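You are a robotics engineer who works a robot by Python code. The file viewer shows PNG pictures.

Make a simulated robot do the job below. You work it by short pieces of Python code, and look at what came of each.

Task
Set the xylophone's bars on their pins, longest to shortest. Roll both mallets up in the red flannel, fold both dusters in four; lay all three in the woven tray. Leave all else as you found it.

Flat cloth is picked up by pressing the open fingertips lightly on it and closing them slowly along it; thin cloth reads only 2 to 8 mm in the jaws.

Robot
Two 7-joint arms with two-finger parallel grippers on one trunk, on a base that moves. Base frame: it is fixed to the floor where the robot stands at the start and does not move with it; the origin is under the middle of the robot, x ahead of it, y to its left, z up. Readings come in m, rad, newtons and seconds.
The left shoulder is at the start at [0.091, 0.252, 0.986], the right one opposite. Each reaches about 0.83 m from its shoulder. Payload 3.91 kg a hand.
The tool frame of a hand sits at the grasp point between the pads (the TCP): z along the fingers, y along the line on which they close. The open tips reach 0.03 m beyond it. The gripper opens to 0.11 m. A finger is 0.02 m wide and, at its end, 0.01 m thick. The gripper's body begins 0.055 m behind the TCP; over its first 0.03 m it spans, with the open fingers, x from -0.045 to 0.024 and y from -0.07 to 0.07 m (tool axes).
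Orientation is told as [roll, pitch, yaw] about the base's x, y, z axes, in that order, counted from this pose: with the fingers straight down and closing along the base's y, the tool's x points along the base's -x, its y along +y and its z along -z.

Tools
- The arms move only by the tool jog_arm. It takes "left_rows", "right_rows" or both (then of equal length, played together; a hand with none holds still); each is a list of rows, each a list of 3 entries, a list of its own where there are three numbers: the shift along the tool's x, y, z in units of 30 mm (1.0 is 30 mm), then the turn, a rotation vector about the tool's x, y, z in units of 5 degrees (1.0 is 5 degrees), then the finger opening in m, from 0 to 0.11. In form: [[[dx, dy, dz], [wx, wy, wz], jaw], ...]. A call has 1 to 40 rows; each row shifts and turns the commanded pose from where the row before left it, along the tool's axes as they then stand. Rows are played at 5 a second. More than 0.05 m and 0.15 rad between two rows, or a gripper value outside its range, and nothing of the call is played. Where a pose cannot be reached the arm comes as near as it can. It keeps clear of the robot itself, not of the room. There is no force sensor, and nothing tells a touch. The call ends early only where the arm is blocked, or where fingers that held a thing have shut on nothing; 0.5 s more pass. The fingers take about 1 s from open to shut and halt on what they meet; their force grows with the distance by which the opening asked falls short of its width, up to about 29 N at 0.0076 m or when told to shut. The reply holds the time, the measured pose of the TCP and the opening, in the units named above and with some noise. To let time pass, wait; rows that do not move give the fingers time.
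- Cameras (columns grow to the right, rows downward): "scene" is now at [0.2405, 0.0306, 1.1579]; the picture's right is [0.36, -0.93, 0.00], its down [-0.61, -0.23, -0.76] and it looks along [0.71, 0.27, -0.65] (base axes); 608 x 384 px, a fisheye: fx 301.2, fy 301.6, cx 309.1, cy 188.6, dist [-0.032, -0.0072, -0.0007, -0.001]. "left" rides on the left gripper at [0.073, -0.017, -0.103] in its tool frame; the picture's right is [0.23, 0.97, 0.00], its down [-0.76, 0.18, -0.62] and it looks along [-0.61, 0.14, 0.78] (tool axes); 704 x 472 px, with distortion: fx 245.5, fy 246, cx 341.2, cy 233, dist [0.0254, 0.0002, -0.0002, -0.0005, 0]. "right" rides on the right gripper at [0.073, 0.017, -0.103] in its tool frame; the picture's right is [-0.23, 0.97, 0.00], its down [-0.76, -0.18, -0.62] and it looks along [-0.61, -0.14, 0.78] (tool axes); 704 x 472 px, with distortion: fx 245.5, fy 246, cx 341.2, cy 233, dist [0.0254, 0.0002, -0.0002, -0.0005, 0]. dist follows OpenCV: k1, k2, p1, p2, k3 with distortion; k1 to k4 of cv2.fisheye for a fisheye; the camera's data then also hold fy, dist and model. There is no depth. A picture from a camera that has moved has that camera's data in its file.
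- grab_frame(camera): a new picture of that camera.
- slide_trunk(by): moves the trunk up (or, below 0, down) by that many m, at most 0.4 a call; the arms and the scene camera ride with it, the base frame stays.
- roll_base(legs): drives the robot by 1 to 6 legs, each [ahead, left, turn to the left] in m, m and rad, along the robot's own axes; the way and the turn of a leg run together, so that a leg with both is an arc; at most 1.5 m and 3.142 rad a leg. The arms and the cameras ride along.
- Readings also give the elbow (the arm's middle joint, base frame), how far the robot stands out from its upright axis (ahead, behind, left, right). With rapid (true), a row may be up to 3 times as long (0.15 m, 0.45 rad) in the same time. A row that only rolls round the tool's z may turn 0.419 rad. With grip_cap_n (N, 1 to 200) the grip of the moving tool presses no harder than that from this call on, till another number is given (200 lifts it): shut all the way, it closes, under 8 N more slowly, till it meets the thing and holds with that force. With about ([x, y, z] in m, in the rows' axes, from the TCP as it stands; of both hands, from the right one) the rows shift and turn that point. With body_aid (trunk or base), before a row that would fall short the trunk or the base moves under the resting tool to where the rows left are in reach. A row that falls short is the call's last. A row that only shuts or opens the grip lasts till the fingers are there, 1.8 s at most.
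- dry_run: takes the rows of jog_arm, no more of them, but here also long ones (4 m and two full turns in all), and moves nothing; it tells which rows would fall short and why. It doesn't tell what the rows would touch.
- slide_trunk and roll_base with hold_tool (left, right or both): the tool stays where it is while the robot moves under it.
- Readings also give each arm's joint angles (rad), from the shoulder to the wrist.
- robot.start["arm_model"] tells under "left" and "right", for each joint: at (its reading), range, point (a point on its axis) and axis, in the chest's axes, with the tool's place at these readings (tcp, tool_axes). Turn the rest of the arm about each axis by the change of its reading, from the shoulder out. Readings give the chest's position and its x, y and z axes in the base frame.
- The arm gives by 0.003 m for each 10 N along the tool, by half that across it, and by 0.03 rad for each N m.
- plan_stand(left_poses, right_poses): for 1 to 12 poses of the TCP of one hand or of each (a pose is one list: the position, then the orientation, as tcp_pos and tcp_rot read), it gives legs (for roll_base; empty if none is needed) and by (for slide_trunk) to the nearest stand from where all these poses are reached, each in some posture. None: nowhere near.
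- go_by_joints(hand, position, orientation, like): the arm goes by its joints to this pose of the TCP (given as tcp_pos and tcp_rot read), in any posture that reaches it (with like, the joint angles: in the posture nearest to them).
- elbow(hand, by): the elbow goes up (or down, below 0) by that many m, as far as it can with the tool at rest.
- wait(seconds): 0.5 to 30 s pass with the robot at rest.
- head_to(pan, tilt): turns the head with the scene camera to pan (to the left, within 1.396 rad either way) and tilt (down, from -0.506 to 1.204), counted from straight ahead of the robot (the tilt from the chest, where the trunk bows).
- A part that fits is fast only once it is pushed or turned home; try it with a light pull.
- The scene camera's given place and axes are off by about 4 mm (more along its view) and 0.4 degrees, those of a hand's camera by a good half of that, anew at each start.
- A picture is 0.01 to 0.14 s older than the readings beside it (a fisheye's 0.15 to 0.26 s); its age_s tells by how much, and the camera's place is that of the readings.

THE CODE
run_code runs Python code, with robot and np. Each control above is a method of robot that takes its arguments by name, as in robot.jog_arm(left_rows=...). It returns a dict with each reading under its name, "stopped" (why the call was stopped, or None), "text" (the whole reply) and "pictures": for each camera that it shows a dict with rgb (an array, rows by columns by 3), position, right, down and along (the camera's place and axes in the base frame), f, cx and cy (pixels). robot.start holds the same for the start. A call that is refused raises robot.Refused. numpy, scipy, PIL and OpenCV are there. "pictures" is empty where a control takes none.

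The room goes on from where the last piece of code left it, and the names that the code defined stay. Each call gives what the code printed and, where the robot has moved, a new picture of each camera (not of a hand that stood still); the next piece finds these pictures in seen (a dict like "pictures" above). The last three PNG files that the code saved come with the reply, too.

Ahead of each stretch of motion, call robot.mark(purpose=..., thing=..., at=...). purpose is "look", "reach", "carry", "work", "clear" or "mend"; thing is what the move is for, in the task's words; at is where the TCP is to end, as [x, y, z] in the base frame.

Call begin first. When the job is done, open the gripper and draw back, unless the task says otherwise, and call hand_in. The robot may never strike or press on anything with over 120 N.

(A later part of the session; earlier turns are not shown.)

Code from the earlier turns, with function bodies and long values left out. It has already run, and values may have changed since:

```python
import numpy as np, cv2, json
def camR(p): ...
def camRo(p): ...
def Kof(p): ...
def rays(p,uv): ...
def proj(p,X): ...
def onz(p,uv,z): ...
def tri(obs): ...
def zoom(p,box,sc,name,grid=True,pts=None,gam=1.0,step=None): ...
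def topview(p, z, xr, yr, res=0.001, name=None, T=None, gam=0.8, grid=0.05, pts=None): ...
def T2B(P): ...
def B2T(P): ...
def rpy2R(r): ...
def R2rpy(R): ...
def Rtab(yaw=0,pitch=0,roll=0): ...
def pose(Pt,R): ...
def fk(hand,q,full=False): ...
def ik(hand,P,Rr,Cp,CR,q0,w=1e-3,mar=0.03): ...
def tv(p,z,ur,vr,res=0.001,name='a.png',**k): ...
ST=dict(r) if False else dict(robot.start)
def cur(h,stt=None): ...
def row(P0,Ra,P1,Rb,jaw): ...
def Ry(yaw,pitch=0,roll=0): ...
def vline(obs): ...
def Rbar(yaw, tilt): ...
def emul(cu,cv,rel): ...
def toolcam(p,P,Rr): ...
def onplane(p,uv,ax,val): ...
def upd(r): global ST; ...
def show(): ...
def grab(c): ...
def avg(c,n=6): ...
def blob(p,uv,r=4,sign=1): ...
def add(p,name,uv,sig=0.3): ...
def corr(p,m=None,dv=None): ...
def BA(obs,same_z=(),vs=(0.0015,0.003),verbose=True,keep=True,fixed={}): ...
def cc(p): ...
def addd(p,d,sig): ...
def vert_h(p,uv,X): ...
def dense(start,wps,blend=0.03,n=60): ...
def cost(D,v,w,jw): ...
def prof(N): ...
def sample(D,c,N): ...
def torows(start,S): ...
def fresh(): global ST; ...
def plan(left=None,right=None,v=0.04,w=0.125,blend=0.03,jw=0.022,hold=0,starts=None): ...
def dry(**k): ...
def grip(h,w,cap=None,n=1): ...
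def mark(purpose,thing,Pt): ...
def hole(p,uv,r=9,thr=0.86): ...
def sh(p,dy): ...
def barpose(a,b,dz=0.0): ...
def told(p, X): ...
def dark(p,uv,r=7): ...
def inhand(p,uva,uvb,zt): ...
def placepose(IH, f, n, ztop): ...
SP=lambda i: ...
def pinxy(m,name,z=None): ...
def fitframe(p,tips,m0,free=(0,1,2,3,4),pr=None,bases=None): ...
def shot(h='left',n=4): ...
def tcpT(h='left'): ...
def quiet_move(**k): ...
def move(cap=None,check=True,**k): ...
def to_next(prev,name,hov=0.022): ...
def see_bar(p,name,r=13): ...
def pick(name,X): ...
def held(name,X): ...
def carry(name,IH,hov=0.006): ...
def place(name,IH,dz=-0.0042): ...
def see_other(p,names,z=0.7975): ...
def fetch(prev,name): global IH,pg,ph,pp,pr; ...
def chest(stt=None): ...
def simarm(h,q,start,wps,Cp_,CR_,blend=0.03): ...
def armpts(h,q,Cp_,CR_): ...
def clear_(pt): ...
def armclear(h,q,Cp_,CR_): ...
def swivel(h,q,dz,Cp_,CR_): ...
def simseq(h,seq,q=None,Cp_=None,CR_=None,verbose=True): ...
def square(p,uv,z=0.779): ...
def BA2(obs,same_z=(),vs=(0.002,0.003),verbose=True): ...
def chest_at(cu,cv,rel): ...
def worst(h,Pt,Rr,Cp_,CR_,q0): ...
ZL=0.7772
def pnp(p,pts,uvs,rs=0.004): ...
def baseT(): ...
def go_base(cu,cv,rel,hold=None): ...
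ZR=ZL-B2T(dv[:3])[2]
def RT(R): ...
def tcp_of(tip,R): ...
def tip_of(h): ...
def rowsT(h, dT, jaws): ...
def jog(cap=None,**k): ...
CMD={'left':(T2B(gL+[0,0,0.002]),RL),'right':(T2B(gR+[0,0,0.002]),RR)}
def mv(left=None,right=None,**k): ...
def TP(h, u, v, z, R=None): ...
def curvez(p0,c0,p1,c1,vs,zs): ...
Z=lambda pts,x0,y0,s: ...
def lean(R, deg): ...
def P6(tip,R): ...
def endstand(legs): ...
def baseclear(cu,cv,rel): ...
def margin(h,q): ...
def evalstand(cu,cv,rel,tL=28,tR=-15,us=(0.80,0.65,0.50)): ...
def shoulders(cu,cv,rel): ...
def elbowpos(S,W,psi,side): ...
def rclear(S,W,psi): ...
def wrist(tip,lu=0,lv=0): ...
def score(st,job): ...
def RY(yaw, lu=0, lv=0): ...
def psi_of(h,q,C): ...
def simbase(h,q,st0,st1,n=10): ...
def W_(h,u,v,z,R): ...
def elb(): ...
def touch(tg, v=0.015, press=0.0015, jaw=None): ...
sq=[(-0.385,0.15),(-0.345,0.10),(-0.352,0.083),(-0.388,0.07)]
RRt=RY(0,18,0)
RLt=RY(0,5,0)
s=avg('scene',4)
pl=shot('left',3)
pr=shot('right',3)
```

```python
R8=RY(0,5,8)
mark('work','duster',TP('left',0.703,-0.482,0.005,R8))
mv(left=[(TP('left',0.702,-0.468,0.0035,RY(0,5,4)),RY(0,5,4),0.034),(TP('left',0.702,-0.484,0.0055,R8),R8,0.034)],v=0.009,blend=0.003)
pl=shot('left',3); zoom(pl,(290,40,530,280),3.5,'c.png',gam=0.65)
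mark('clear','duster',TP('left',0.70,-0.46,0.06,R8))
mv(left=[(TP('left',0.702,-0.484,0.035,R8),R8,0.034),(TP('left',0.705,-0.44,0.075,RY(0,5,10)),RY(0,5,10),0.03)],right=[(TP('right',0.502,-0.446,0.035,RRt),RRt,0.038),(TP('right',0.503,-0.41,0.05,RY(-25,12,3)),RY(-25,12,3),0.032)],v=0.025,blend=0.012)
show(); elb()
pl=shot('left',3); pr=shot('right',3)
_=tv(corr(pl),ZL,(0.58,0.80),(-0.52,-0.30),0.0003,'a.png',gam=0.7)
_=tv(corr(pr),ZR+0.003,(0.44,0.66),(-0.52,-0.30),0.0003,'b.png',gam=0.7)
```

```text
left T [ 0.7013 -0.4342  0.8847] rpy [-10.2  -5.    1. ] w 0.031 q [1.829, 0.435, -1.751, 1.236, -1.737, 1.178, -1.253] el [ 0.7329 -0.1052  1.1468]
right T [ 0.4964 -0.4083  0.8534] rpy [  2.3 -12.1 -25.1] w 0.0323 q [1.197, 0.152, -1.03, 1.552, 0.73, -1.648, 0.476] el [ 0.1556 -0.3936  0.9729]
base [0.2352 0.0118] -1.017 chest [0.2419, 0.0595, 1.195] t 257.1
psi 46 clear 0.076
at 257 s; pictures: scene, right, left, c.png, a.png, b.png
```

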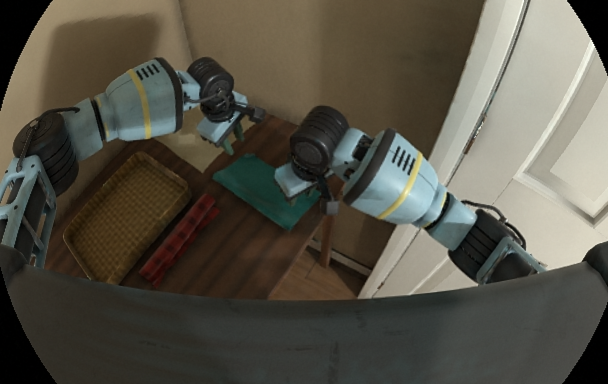

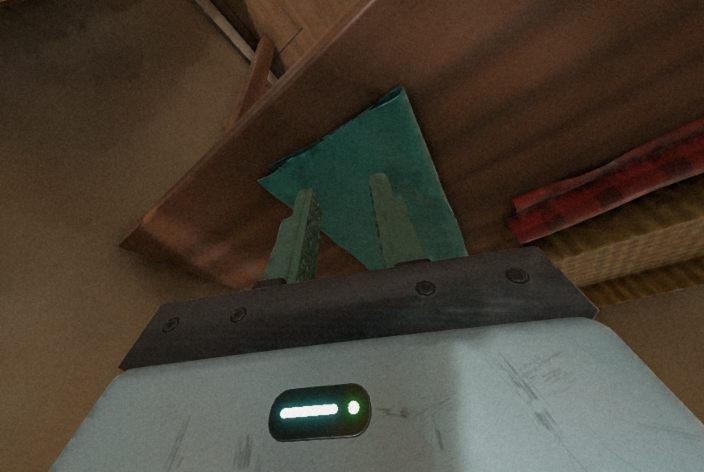

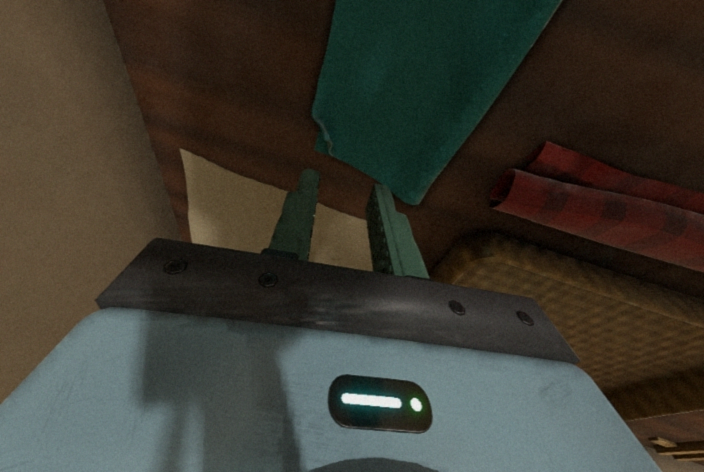

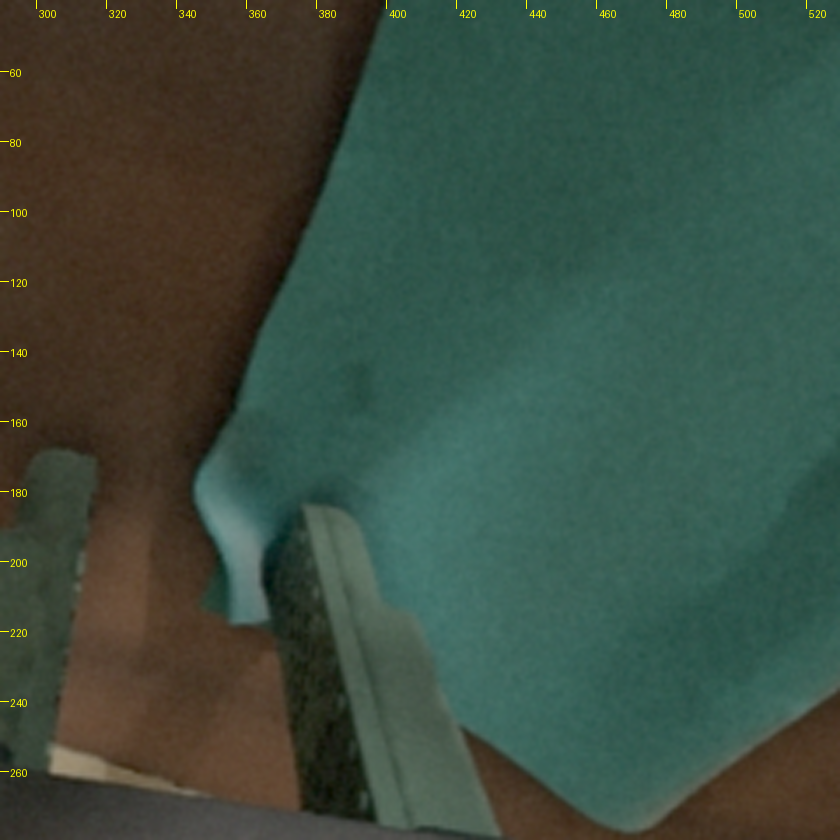

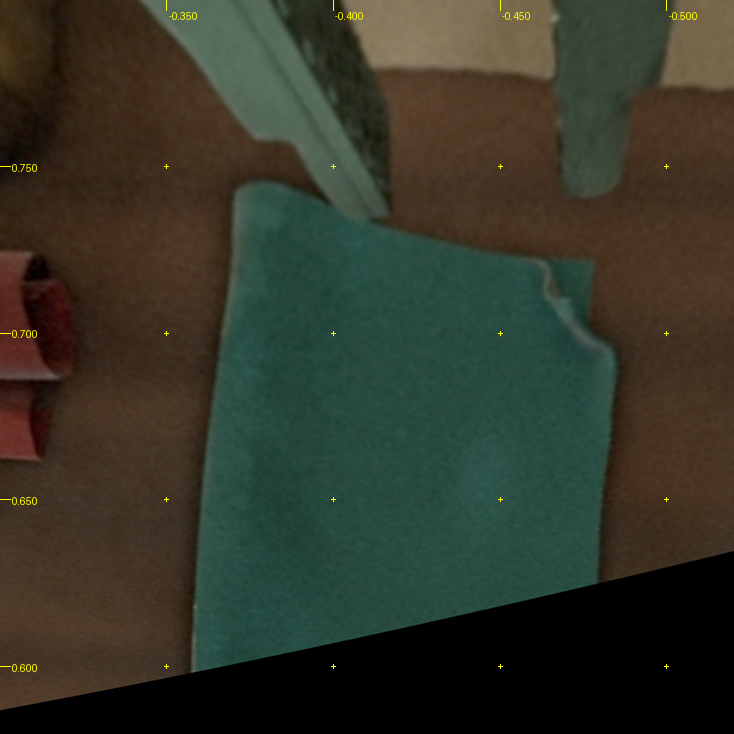

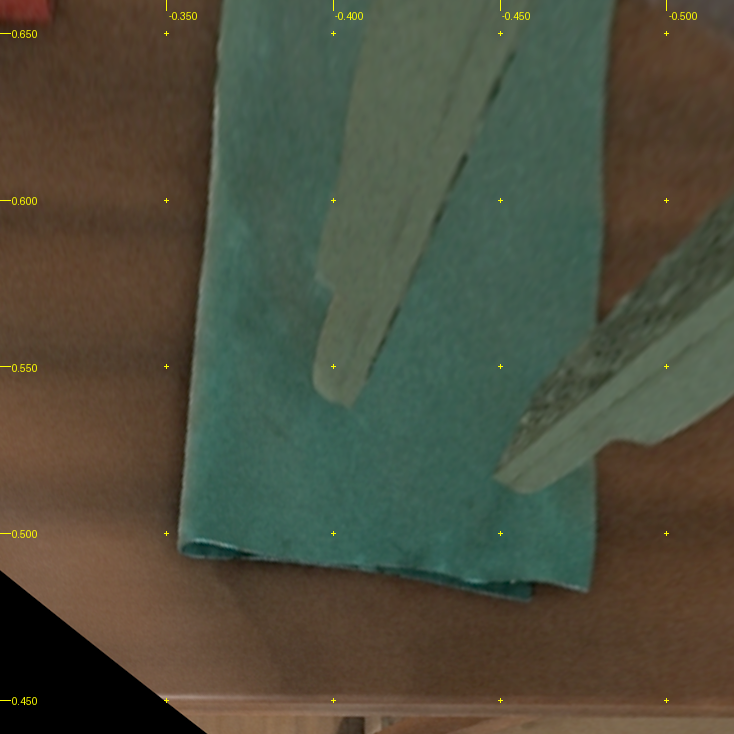

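```python
def ask(L=None,R_=None):
    k={}
    if L: k['left_poses']=[P6(t,R) for t,R in L]
    if R_: k['right_poses']=[P6(t,R) for t,R in R_]
    try:
        r=robot.plan_stand(**k); print(r['text'].replace('\n',' '), endstand(r['legs']) if r.get('legs') is not None else None)
    except Exception as e: print('ERR',e)
ask([([0.995,-0.395,0.78],RY(0,18)),([0.995,-0.47,0.78],RY(0,18,10))],[([0.81,-0.39,0.78],RY(0,28)),([0.81,-0.465,0.78],RY(0,28))])
ask([([0.995,-0.395,0.78],RY(0,10)),([0.995,-0.47,0.78],RY(0,10,0))],[([0.81,-0.39,0.78],RY(0,18)),([0.81,-0.465,0.78],RY(0,18))])
ask([([0.995,-0.395,0.78],RY(0,0)),([0.995,-0.47,0.78],RY(0,0,0))],[([0.81,-0.39,0.78],RY(0,0)),([0.81,-0.465,0.78],RY(0,0))])
ask(None,[([0.90,-0.39,0.78],RY(0,0))])
ask(None,[([0.95,-0.39,0.78],RY(0,0))])
ask(None,[([1.0,-0.39,0.78],RY(0,0))])
ask(None,[([0.80,-0.2,0.78],RY(0,0))])
ask(None,[([0.72,-0.41,0.78],RY(-90,0))])
```

```text
legs: [[0.3, 0.0, 0.0], [0.0, 0.0, 0.524]] by: 0.0 [ 0.393 -0.243 -0.493]
legs: None by: None None
legs: None by: None None
legs: [[0.075, 0.075, 0.0], [0.0, 0.0, 1.047]] by: -0.1 [ 0.338 -0.013  0.03 ]
legs: [[0.15, 0.15, 0.0], [0.0, 0.0, 1.047]] by: 0.0 [ 0.442 -0.037  0.03 ]
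legs: [[0.225, 0.075, 0.0], [0.0, 0.0, 1.047]] by: -0.1 [ 0.417 -0.14   0.03 ]
legs: [[0.0, 0.0, 1.047]] by: -0.1 [0.235 0.012 0.03 ]
legs: [[0.075, 0.075, 0.0], [0.0, 0.0, 0.524]] by: -0.1 [ 0.338 -0.013 -0.493]
at 257 s; pictures: scene
```

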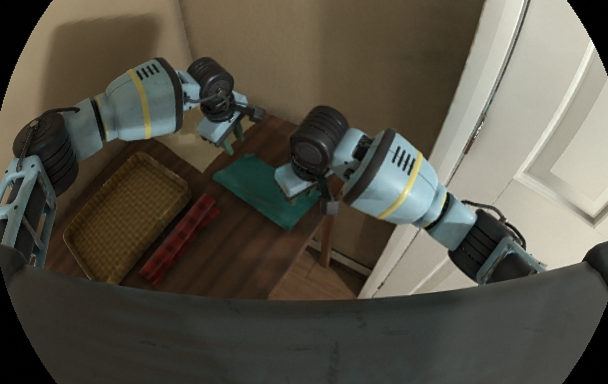

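```python
def trial(ST2):
    C2=chest_at(*ST2); print(ST2,'base',round(baseclear(*ST2),3),[x.round(2) for x in shoulders(*ST2)])
    q=simbase('right',np.array(ST['right_joint angles']),baseT(),ST2)
    Rp=RY(-93,0,10)
    q=simseq('right',[-0.03,W_('right',0.507,-0.413,0.03,Rp),W_('right',0.507,-0.413,0,Rp),W_('right',0.60,-0.418,0.09,Rp),W_('right',0.70,-0.423,0.02,Rp),W_('right',0.75,-0.423,0.02,RY(-93,10,5)),W_('right',0.80,-0.39,0.0,RY(0,30)),W_('right',0.80,-0.33,0.1,RY(0,30)),W_('right',0.80,-0.47,0.0,RY(0,30))],q,*C2); print(psi_of('right',q,C2))
    q=simseq('left',[W_('left',0.86,-0.27,0.12,RY(0,12,10))])
    q=simbase('left',q,baseT(),ST2)
    q=simseq('left',[W_('left',1.0,-0.40,0.0,RY(0,20)),W_('left',1.0,-0.33,0.1,RY(0,20)),W_('left',1.0,-0.47,0.0,RY(0,20,10)),W_('left',1.0,-0.42,0.0,RY(90,0,28))],q,*C2)
trial((0.335,-0.075,-0.95))
```

```text
(0.335, -0.075, -0.95) base 0.053 [array([0.57, 0.03, 1.19]), array([ 0.16, -0.26,  1.19])]
r base q [ 0.97  0.4  -1.05  2.13  0.67 -1.8   0.75] el [ 0.18 -0.48  0.93] clear -0.008 err 0.000 psi 45
r elbow q [ 0.81  0.3  -0.88  2.13  0.53 -1.91  0.59] el [ 0.18 -0.43  0.9 ] clear 0.036 err 0.000
r [ 0.507 -0.408  0.833] q [ 1.03  0.28 -1.15  1.98  0.58 -1.99  1.95] el [ 0.23 -0.47  0.93] clear 0.000 err 0.000
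r [ 0.507 -0.408  0.803] q [ 1.    0.29 -1.18  1.92  0.54 -1.91  1.94] el [ 0.22 -0.46  0.93] clear 0.000 err 0.000
r [ 0.6   -0.413  0.893] q [ 1.29  0.06 -1.17  1.69  0.74 -1.99  1.98] el [ 0.32 -0.48  0.99] clear -0.007 err 0.000
r [ 0.7   -0.418  0.823] q [ 1.34 -0.21 -1.24  1.06  0.66 -1.66  1.81] el [ 0.39 -0.42  1.01] clear -0.005 err 0.000
r [ 0.745 -0.42   0.823] q [ 1.35 -0.26 -1.18  0.93  0.69 -1.44  1.72] el [ 0.4  -0.41  1.02] clear 0.080 err 0.000
r [ 0.785 -0.39   0.8  ] q [ 1.4  -0.18 -1.48  1.    0.87 -0.93  0.3 ] el [ 0.39 -0.44  1.02] clear 0.067 err 0.000
r [ 0.785 -0.33   0.9  ] q [ 1.51 -0.19 -1.44  1.27  0.85 -1.18  0.51] el [ 0.4  -0.45  1.06] clear 0.064 err 0.000
r [ 0.785 -0.47   0.8  ] q [ 1.44 -0.16 -1.41  0.8   1.04 -0.87  0.01] el [ 0.39 -0.45  1.03] clear 0.050 err 0.000
65.80808373404801
l [ 0.854 -0.265  0.929] q [ 1.95  1.01 -1.8   1.63 -1.82  1.19 -1.41] el [0.81 0.07 1.18] clear 0.193 err 0.000
l base q [ 1.96  1.12 -1.84  2.11 -1.97  1.28 -1.1 ] el [0.9  0.06 1.18] clear 0.126 err 0.000 psi -98
l [ 0.99  -0.4    0.808] q [ 1.73  0.52 -1.87  0.97 -1.88  1.11 -1.55] el [ 0.85 -0.13  1.11] clear 0.110 err 0.000
l [ 0.99  -0.33   0.908] q [ 1.94  0.83 -1.87  1.46 -1.9   1.29 -1.46] el [ 0.89 -0.04  1.18] clear 0.110 err 0.000
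l [ 0.99  -0.465  0.808] q [ 1.69  0.37 -1.8   0.72 -1.85  0.95 -1.62] el [ 0.82 -0.17  1.1 ] clear 0.110 err 0.000
l [ 1.    -0.406  0.807] q [ 1.53  0.72 -1.48  0.97 -1.49  0.79 -0.48] el [ 0.87 -0.06  1.08] clear 0.035 err 0.000
at 257 s; pictures: none, as the robot has not moved
```

```python
def rep(L,R_,**k):
    print('--'); _=simseq('left',[W_('left',*x) for x in L]); q=simseq('right',[W_('right',*x) for x in R_]); print('psi',round(psi_of('right',q,chest())))
    return dry(left=[(TP('left',*x),x[3],0.028) for x in L],right=[(TP('right',*x),x[3],0.028) for x in R_],**k)
for lv in(30,38):
    RLf=RY(87,0,lv); RRf=RY(87,0,0)
    L=[(0.60,-0.36,0.07,RY(50,0,25)),(0.517,-0.372,0.03,RLf),(0.517,-0.372,0.0,RLf),(0.46,-0.369,0.06,RLf),(0.56,-0.374,0.09,RY(87,5,lv)),(0.635,-0.378,0.03,RY(87,10,lv))]
    R_=[(0.50,-0.44,0.05,RY(30,6,0)),(0.507,-0.455,0.03,RRf),(0.507,-0.455,0.0,RRf),(0.45,-0.452,0.06,RRf),(0.55,-0.457,0.09,RY(87,10,0)),(0.622,-0.461,0.03,RY(87,25,0))]
    _=rep(L,R_)
```

```text
--
l [ 0.6   -0.347  0.877] q [ 1.68  0.71 -1.68  1.93 -2.18  1.07  0.13] el [ 0.78 -0.02  1.11] clear 0.193 err 0.000
l [ 0.517 -0.357  0.836] q [ 1.42  0.54 -1.56  1.94 -2.51  1.17  0.92] el [ 0.73 -0.05  1.04] clear 0.252 err 0.000
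l [ 0.517 -0.357  0.806] q [ 1.38  0.53 -1.59  1.88 -2.56  1.12  0.92] el [ 0.73 -0.04  1.03] clear 0.291 err 0.000
l [ 0.46  -0.354  0.866] q [ 1.44  0.42 -1.55  2.01 -2.52  1.34  1.03] el [ 0.71 -0.08  1.04] clear 0.261 err 0.000
l [ 0.557 -0.359  0.896] q [ 1.53  0.6  -1.5   2.01 -2.41  1.3   0.89] el [ 0.75 -0.04  1.07] clear 0.261 err 0.000
l [ 0.63  -0.363  0.836] q [ 1.47  0.67 -1.56  1.85 -2.51  1.14  0.81] el [ 0.76 -0.02  1.06] clear 0.267 err 0.000
r [ 0.497 -0.44   0.854] q [ 1.38  0.17 -1.18  1.36  0.97 -1.59 -0.5 ] el [ 0.17 -0.42  1.02] clear 0.042 err 0.000
r [ 0.507 -0.455  0.834] q [ 1.49  0.09 -1.34  1.14  1.09 -1.54 -1.54] el [ 0.2  -0.42  1.05] clear 0.037 err 0.000
r [ 0.507 -0.455  0.804] q [ 1.46  0.07 -1.36  1.07  1.07 -1.48 -1.57] el [ 0.2  -0.41  1.04] clear 0.039 err 0.000
r [ 0.45  -0.452  0.864] q [ 1.48  0.29 -1.32  1.46  1.12 -1.63 -1.44] el [ 0.14 -0.45  1.05] clear 0.020 err 0.000
r [ 0.545 -0.457  0.893] q [ 1.55  0.09 -1.26  1.19  1.11 -1.48 -1.52] el [ 0.2  -0.43  1.07] clear 0.020 err 0.000
r [ 0.609 -0.461  0.831] q [ 1.44 -0.03 -1.24  0.93  1.04 -1.09 -1.67] el [ 0.23 -0.39  1.04] clear 0.033 err 0.000
psi 60
24 rows: every row is in reach
--
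l [ 0.6   -0.347  0.877] q [ 1.68  0.71 -1.68  1.93 -2.18  1.07  0.13] el [ 0.78 -0.02  1.11] clear 0.193 err 0.000
l [ 0.517 -0.354  0.834] q [ 1.33  0.59 -1.54  2.   -2.71  1.11  0.97] el [ 0.74 -0.02  1.02] clear 0.252 err 0.000
l [ 0.517 -0.354  0.804] q [ 1.29  0.57 -1.56  1.93 -2.77  1.05  0.98] el [ 0.73 -0.02  1.01] clear 0.292 err 0.000
l [ 0.46  -0.351  0.864] q [ 1.34  0.46 -1.53  2.08 -2.73  1.3   1.05] el [ 0.71 -0.05  1.01] clear 0.284 err 0.000
l [ 0.557 -0.356  0.894] q [ 1.44  0.65 -1.47  2.08 -2.61  1.23  0.93] el [ 0.76 -0.02  1.05] clear 0.272 err 0.000
l [ 0.63  -0.36   0.833] q [ 1.37  0.72 -1.51  1.9  -2.7   1.06  0.88] el [0.76 0.01 1.04] clear 0.267 err 0.000
r [ 0.497 -0.44   0.854] q [ 1.38  0.17 -1.18  1.36  0.97 -1.59 -0.5 ] el [ 0.17 -0.42  1.02] clear 0.042 err 0.000
r [ 0.507 -0.455  0.834] q [ 1.49  0.09 -1.34  1.14  1.09 -1.54 -1.54] el [ 0.2  -0.42  1.05] clear 0.037 err 0.000
r [ 0.507 -0.455  0.804] q [ 1.46  0.07 -1.36  1.07  1.07 -1.48 -1.57] el [ 0.2  -0.41  1.04] clear 0.039 err 0.000
r [ 0.45  -0.452  0.864] q [ 1.48  0.29 -1.32  1.46  1.12 -1.63 -1.44] el [ 0.14 -0.45  1.05] clear 0.020 err 0.000
r [ 0.545 -0.457  0.893] q [ 1.55  0.09 -1.26  1.19  1.11 -1.48 -1.52] el [ 0.2  -0.43  1.07] clear 0.020 err 0.000
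r [ 0.609 -0.461  0.831] q [ 1.44 -0.03 -1.24  0.93  1.04 -1.09 -1.67] el [ 0.23 -0.39  1.04] clear 0.033 err 0.000
psi 60
24 rows: every row is in reach
at 257 s; pictures: scene
```

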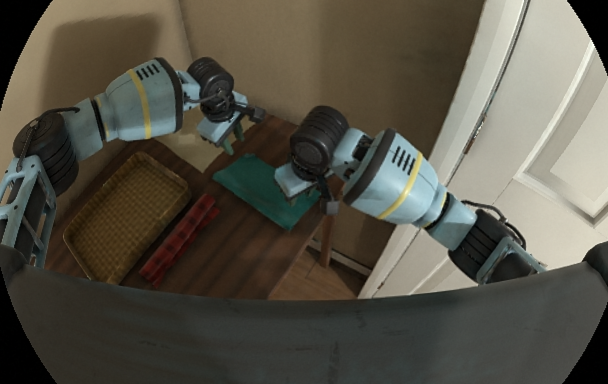

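```python
RLf=RY(87,0,35); RRf=RY(87,0,0)
mark('reach','duster',TP('right',0.505,-0.452,0.03,RRf))
r=upd(robot.elbow(hand='right',by=-0.045)); CMD['right']=None; elb()
L=[(0.69,-0.385,0.075,RY(55,0,28)),(0.61,-0.366,0.055,RLf),(0.515,-0.370,0.03,RLf)]
R_=[(0.503,-0.44,0.045,RY(45,3,0)),(0.505,-0.452,0.03,RRf)]
mv(left=[(TP('left',*x),x[3],0.03) for x in L],right=[(TP('right',*x),x[3],0.03) for x in R_],v=0.035,w=0.135)
show(); elb()
pl=shot('left',3); pr=shot('right',3); s=avg('scene',4)
_=tv(corr(pl),ZL+0.001,(0.45,0.60),(-0.49,-0.32),0.0002,'a.png',gam=0.7)
_=tv(corr(pr),ZR+0.004,(0.45,0.60),(-0.51,-0.34),0.0002,'b.png',gam=0.7)
zoom(s,(200,90,400,260),5,'c.png',gam=0.75)
```

```text
psi 26 clear 0.103
left T [ 0.5146 -0.352   0.8344] rpy [-2.3 35.2 86. ] w 0.031 q [1.391, 0.572, -1.581, 1.995, -2.644, 1.127, 0.983] el [ 0.737  -0.0334  1.0319]
right T [ 0.5053 -0.4516  0.8344] rpy [ 0.1 -0.1 87.2] w 0.0323 q [1.367, 0.056, -1.124, 1.155, 0.885, -1.66, -1.607] el [ 0.201  -0.4025  1.0161]
base [0.2352 0.0118] -1.017 chest [0.2421, 0.0595, 1.1945] t 262.0
psi 53 clear 0.051
at 262 s; pictures: scene, right, left, a.png, b.png, c.png
```

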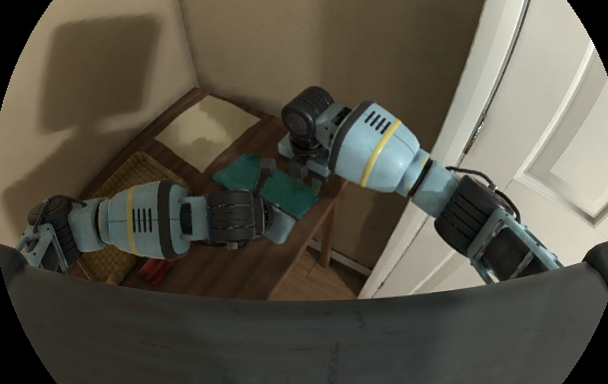

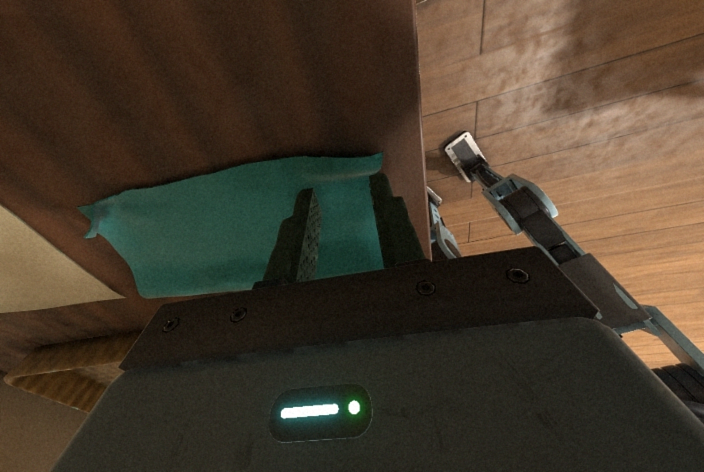

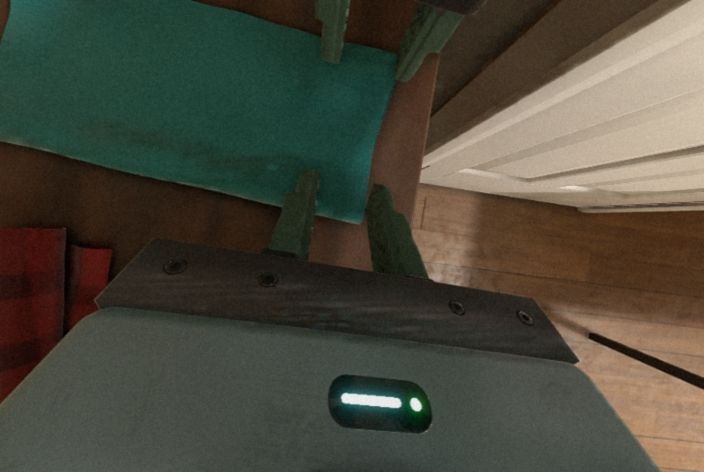

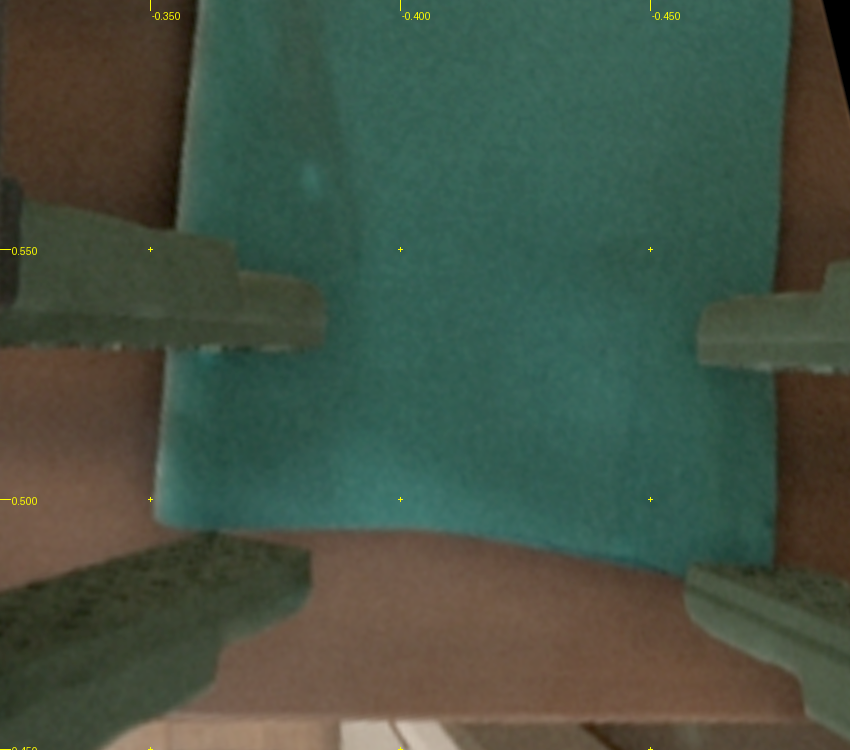

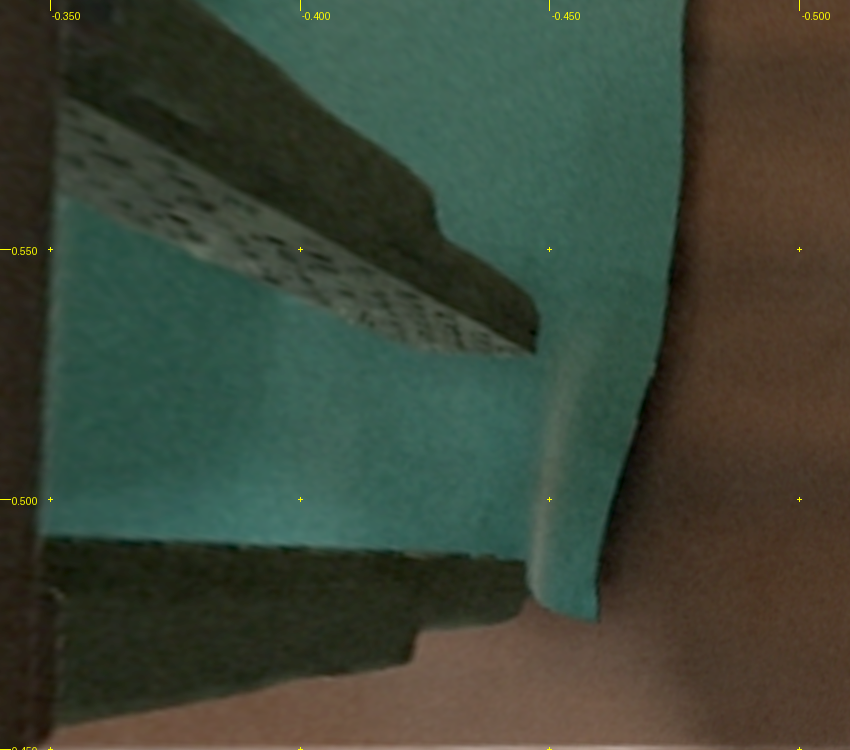

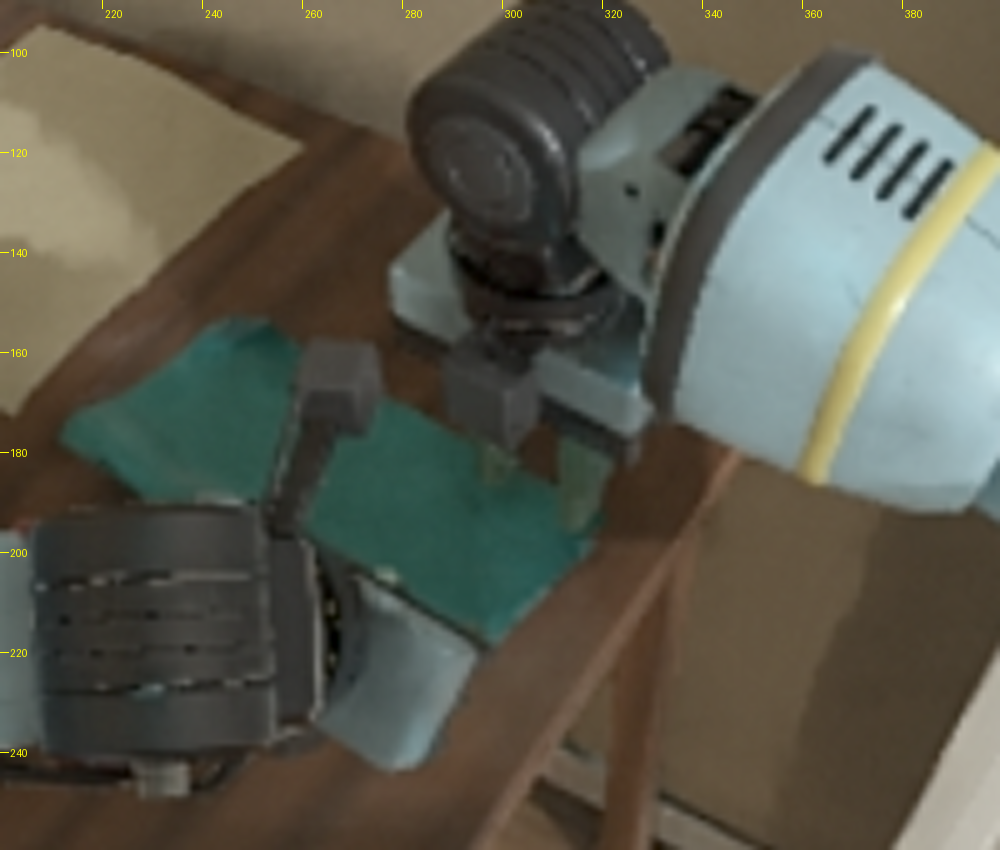

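```python
def pinch(hs,w0,ease=None,cap=20):
    js=list(np.arange(w0-0.004,0.003,-0.004))+[0.0,0.0]
    k={h:rowsT(h,[0,0,0],js) for h in hs}
    if ease:
        for h,d in ease.items():
            k[h][0]=rowsT(h,[0,0,d],js[:1])[0]; CMD[h]=(CMD[h][0]+[0,0,d],CMD[h][1])
    jog(cap=cap,**k); w={h:ST[h+'_gripper_width'] for h in hs}; print('widths',w); return w
mark('reach','duster',TP('right',0.504,-0.445,0,RRf))
lag=touch({'left':(0.5145,-0.3685,0.003,RLf),'right':(0.504,-0.445,0.0005,RRf)})
show()
pl=shot('left',3); pr=shot('right',3)
zoom(pl,(260,0,460,260),3.5,'a.png',gam=0.65); zoom(pr,(250,120,430,280),4,'b.png',gam=0.65)
```

```text
lag {'left': np.float64(1.9), 'right': np.float64(0.6)}
left T [ 0.5141 -0.3512  0.8096] rpy [-1.8 35.2 86.4] w 0.0304 q [1.36, 0.564, -1.609, 1.944, -2.69, 1.075, 0.998] el [ 0.7323 -0.0309  1.022 ]
right T [ 0.5042 -0.4443  0.805 ] rpy [ 0.1 -0.2 87.1] w 0.0291 q [1.328, 0.044, -1.145, 1.121, 0.859, -1.606, -1.614] el [ 0.2006 -0.3939  1.005 ]
base [0.2352 0.0118] -1.017 chest [0.2417, 0.0596, 1.1944] t 263.6
at 264 s; pictures: scene, right, left, a.png, b.png
```

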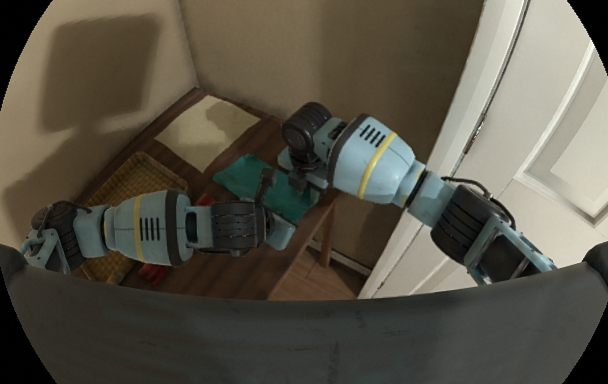

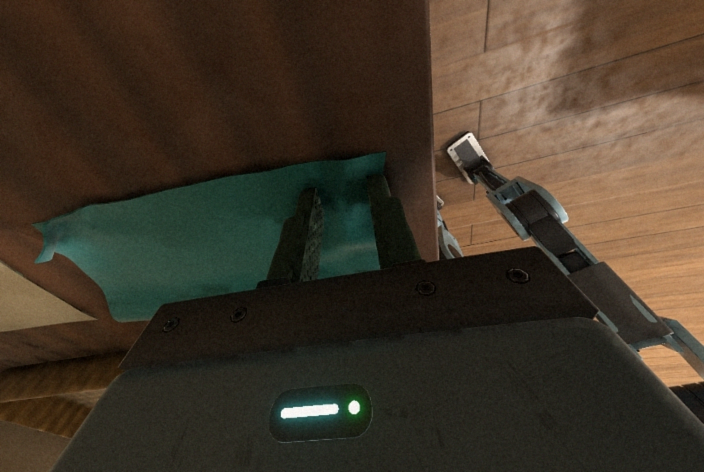

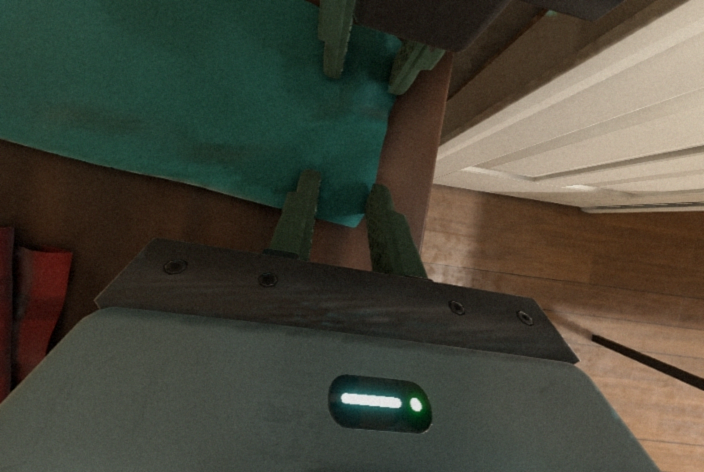

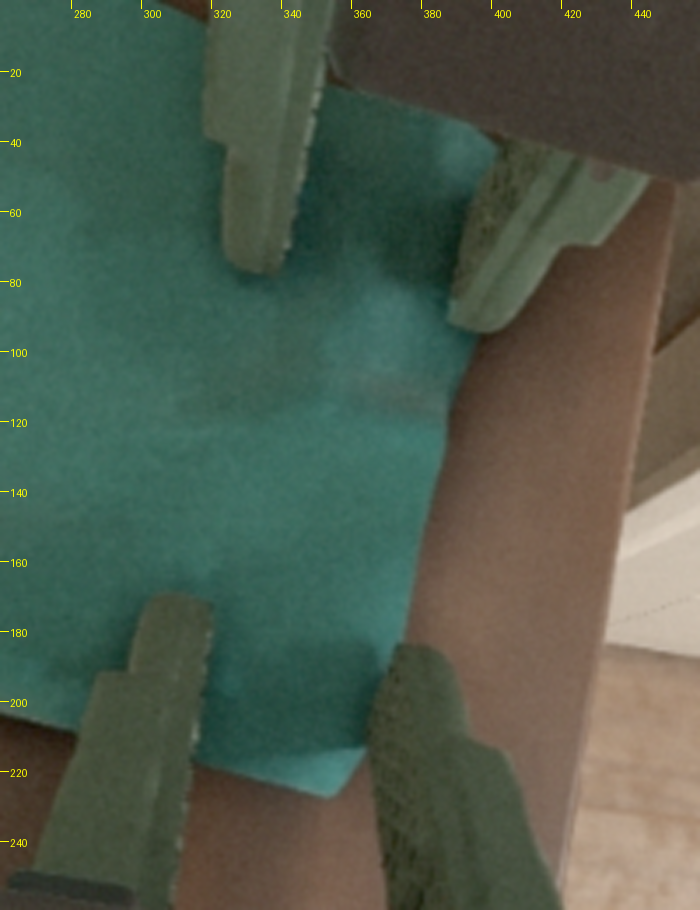

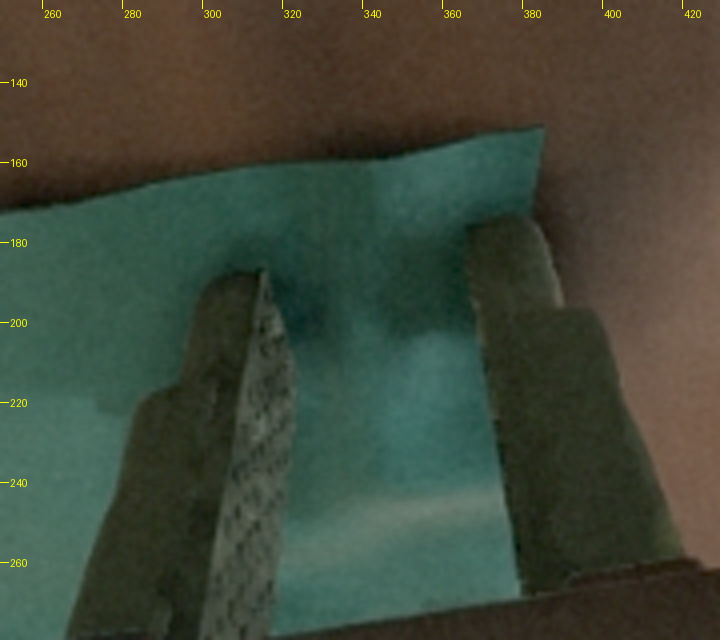

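```python
mark('work','duster',TP('right',0.504,-0.445,0,RRf))
w=pinch(['left','right'],0.03,ease={'right':-0.002,'left':-0.0005})
show()
pl=shot('left',3); pr=shot('right',3)
zoom(pl,(260,0,460,260),3.5,'a.png',gam=0.65); zoom(pr,(250,120,430,280),4,'b.png',gam=0.6)
```

```text
widths {'left': 0.0022, 'right': 0.0026}
left T [ 0.5135 -0.3511  0.81  ] rpy [-2.  35.6 86.5] w 0.0022 q [1.354, 0.562, -1.606, 1.948, -2.702, 1.08, 1.004] el [ 0.7319 -0.0296  1.021 ]
right T [ 0.5044 -0.444   0.8047] rpy [ 0.1 -0.1 87. ] w 0.0026 q [1.326, 0.044, -1.145, 1.121, 0.857, -1.604, -1.611] el [ 0.2005 -0.394   1.0039]
base [0.2352 0.0118] -1.017 chest [0.2416, 0.0597, 1.1944] t 267.0
at 267 s; pictures: scene, right, left, a.png, b.png
```

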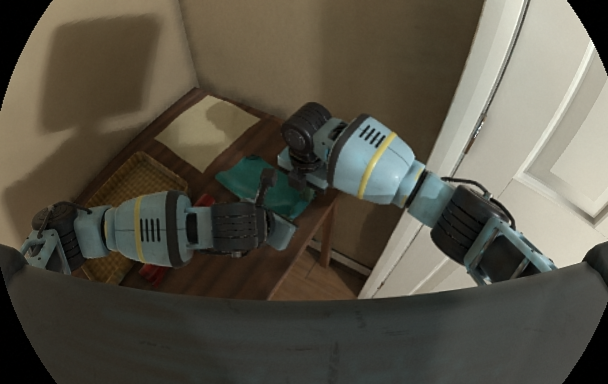

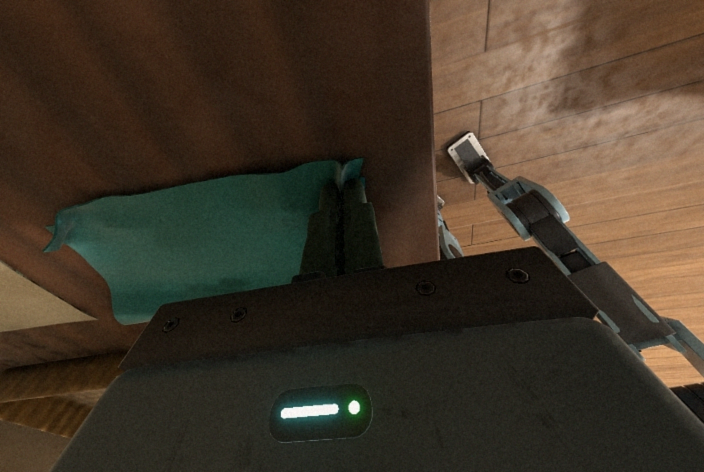

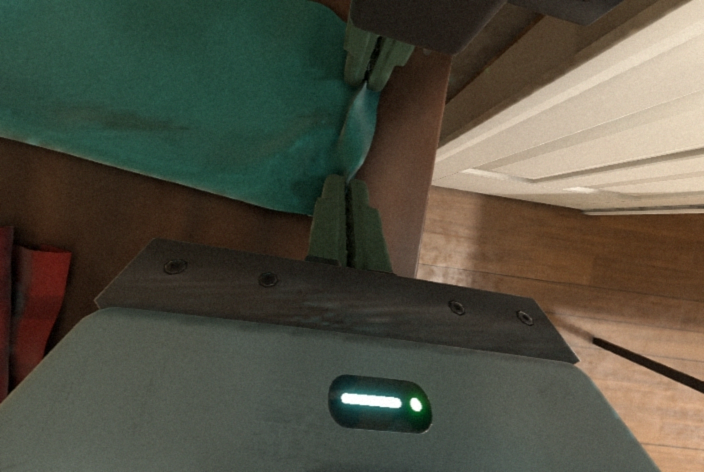

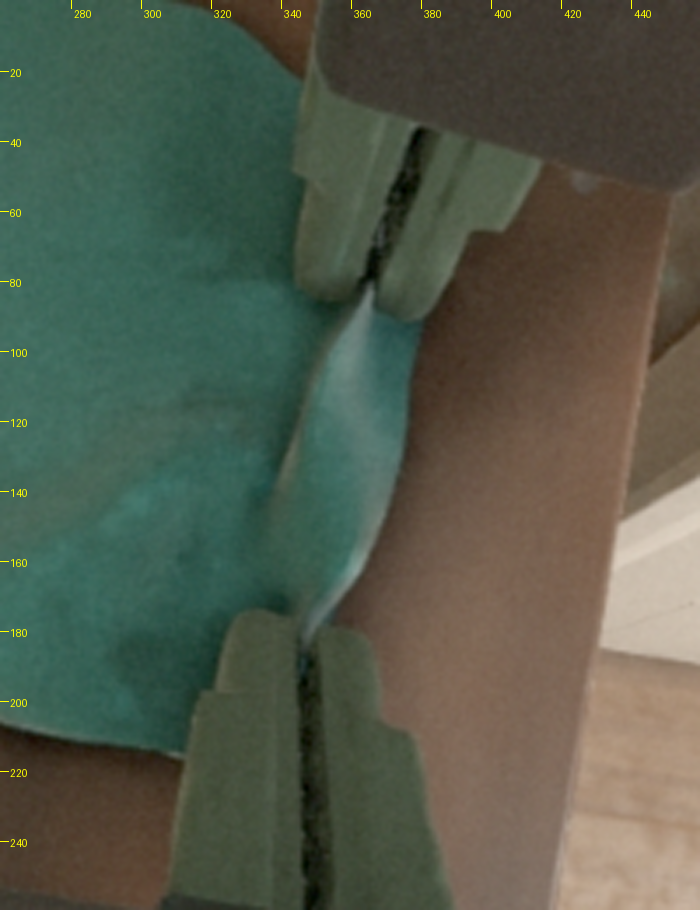

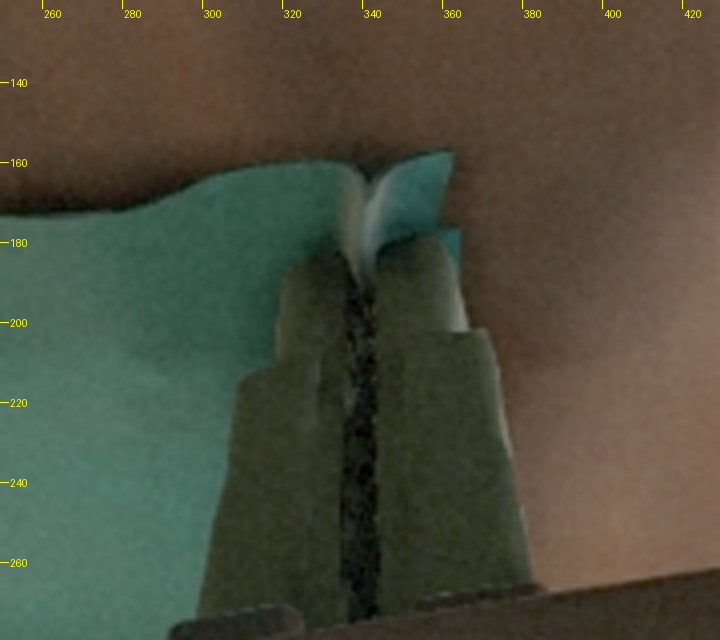

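```python
mark('work','duster',TP('right',0.465,-0.443,0.05,RRf))
sq=[(-0.004,0.02),(-0.038,0.05)]
mv(left=[(TP('left',0.5145+d,-0.3685-0.05*d,z+0.004,RLf),RLf,0) for d,z in sq],right=[(TP('right',0.504+d,-0.445-0.05*d,z,RRf),RRf,0) for d,z in sq],v=0.016,blend=0.012)
show(); elb()
pl=shot('left',3); pr=shot('right',3); s=avg('scene',4)
zoom(pl,(160,0,460,280),3,'a.png',gam=0.6); zoom(pr,(100,100,430,320),3,'b.png',gam=0.55)
zoom(s,(220,130,360,250),6,'c.png',gam=0.7)
```

```text
left T [ 0.4764 -0.349   0.8592] rpy [-2.  35.2 86.5] w 0.0022 q [1.414, 0.496, -1.576, 2.061, -2.646, 1.258, 1.058] el [ 0.7236 -0.0563  1.0321]
right T [ 0.4664 -0.4427  0.8546] rpy [ 0.1  0.  86.9] w 0.0026 q [1.326, 0.178, -1.098, 1.407, 0.906, -1.758, -1.522] el [ 0.1617 -0.4176  1.0059]
base [0.2352 0.0118] -1.017 chest [0.242, 0.0593, 1.1945] t 268.7
psi 53 clear 0.042
at 269 s; pictures: scene, right, left, a.png, b.png, c.png
```

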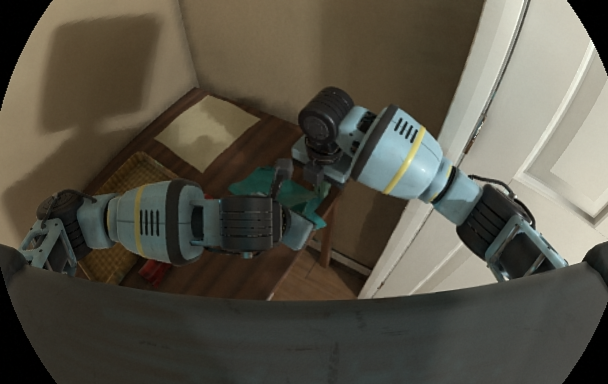

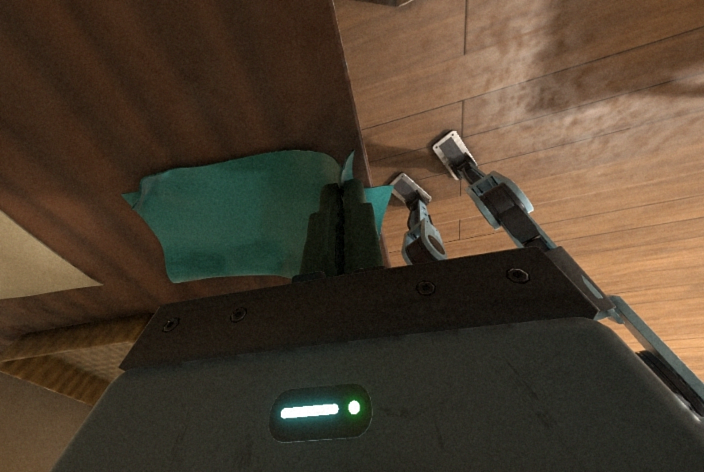

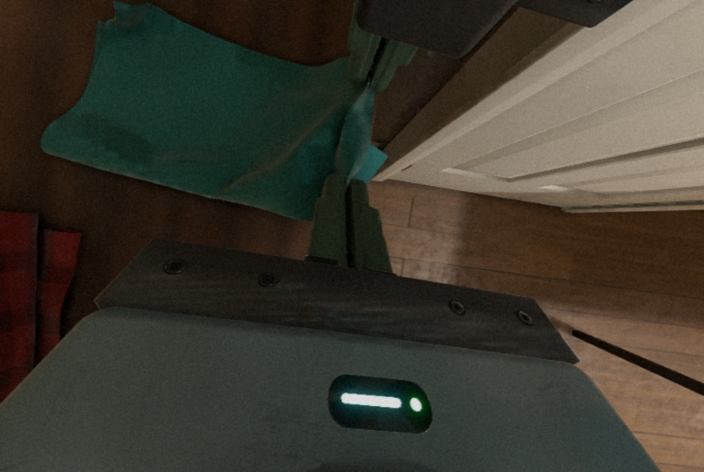

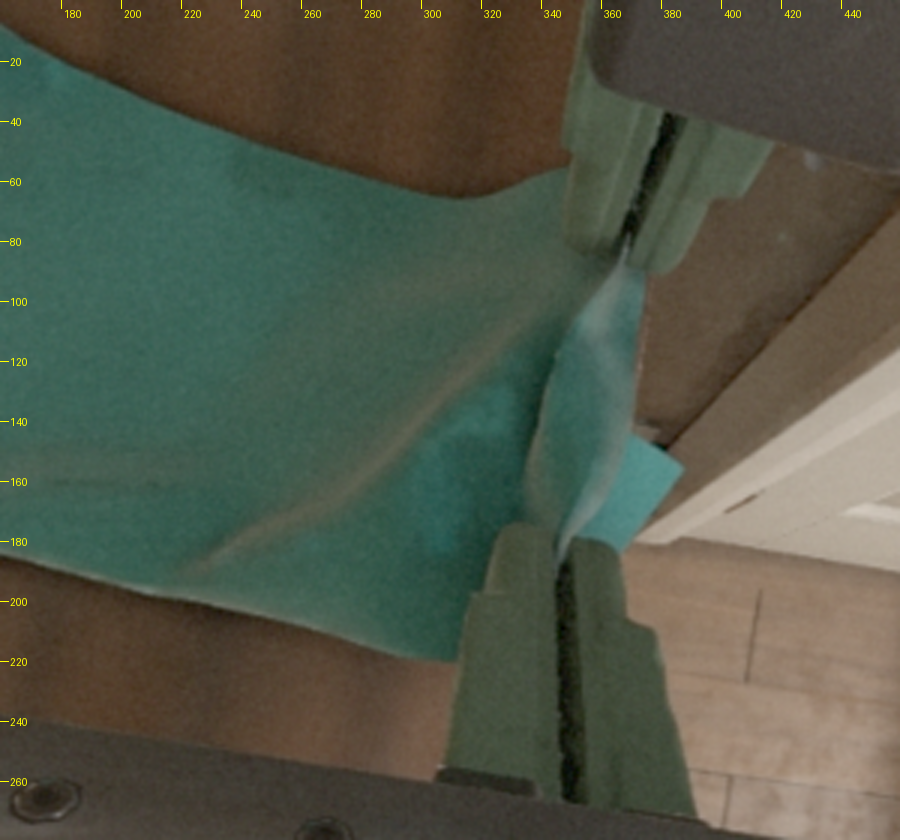

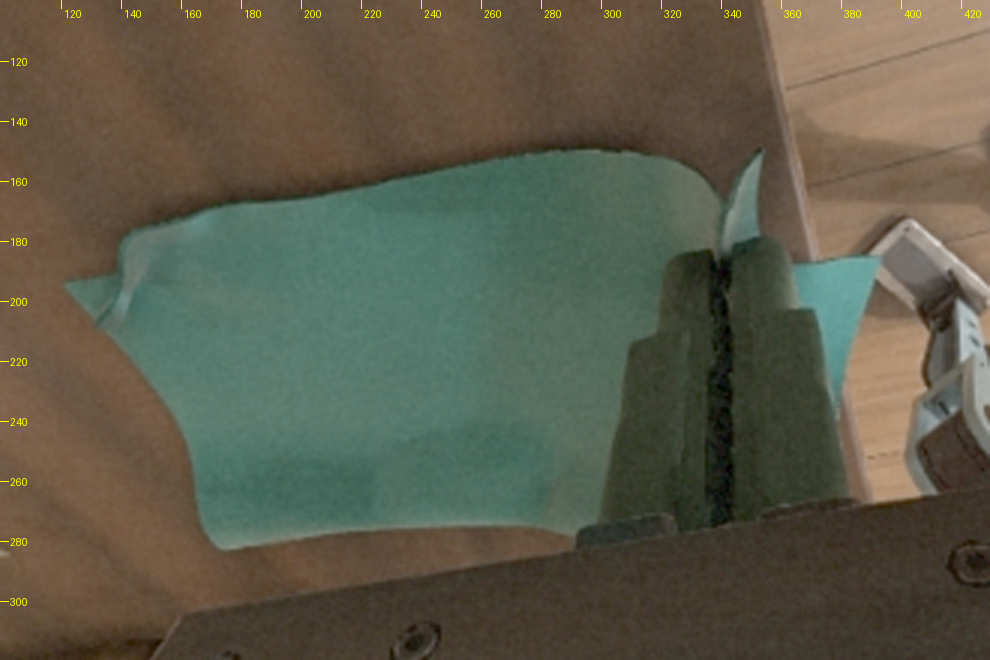

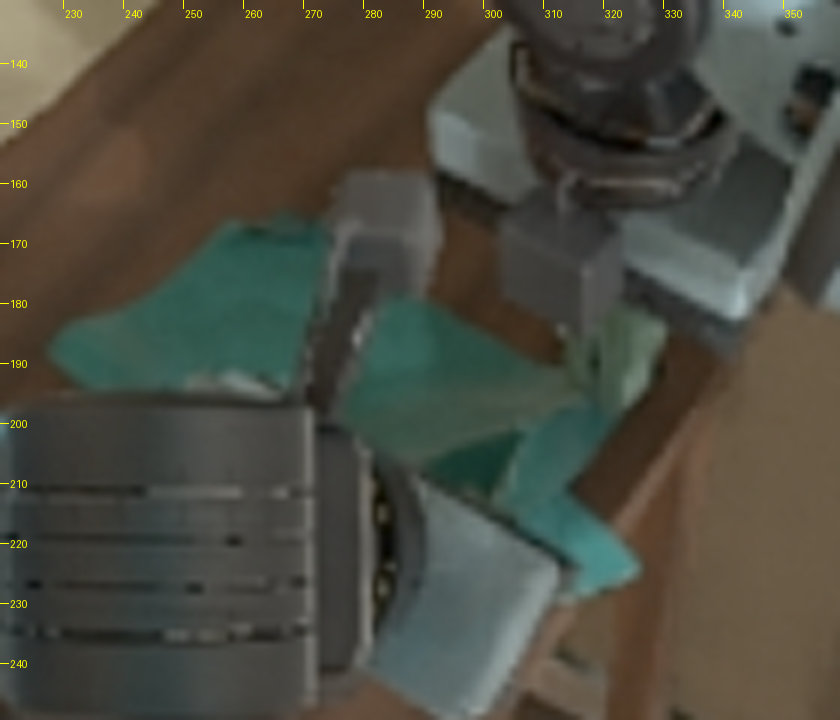

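```python
print('R far corners',B2T(onz(corr(pr),[(121,194),(172,282),(162,248)],ZR+0.004)).round(4),'loose',B2T(onz(corr(pr),[(393,185)],ZR+0.002)).round(4))
_=tv(corr(pl),ZL+0.001,(0.42,0.74),(-0.51,-0.32),0.0004,'a.png',gam=0.7)
_=tv(corr(pr),ZR+0.004,(0.42,0.74),(-0.51,-0.32),0.0004,'b.png',gam=0.7)
```

```text
R far corners [[ 0.6481 -0.4654  0.7747]
 [ 0.6842 -0.3612  0.7747]
 [ 0.659  -0.4065  0.7747]] loose [[ 0.4315 -0.4116  0.7727]]
at 269 s; pictures: a.png, b.png
```

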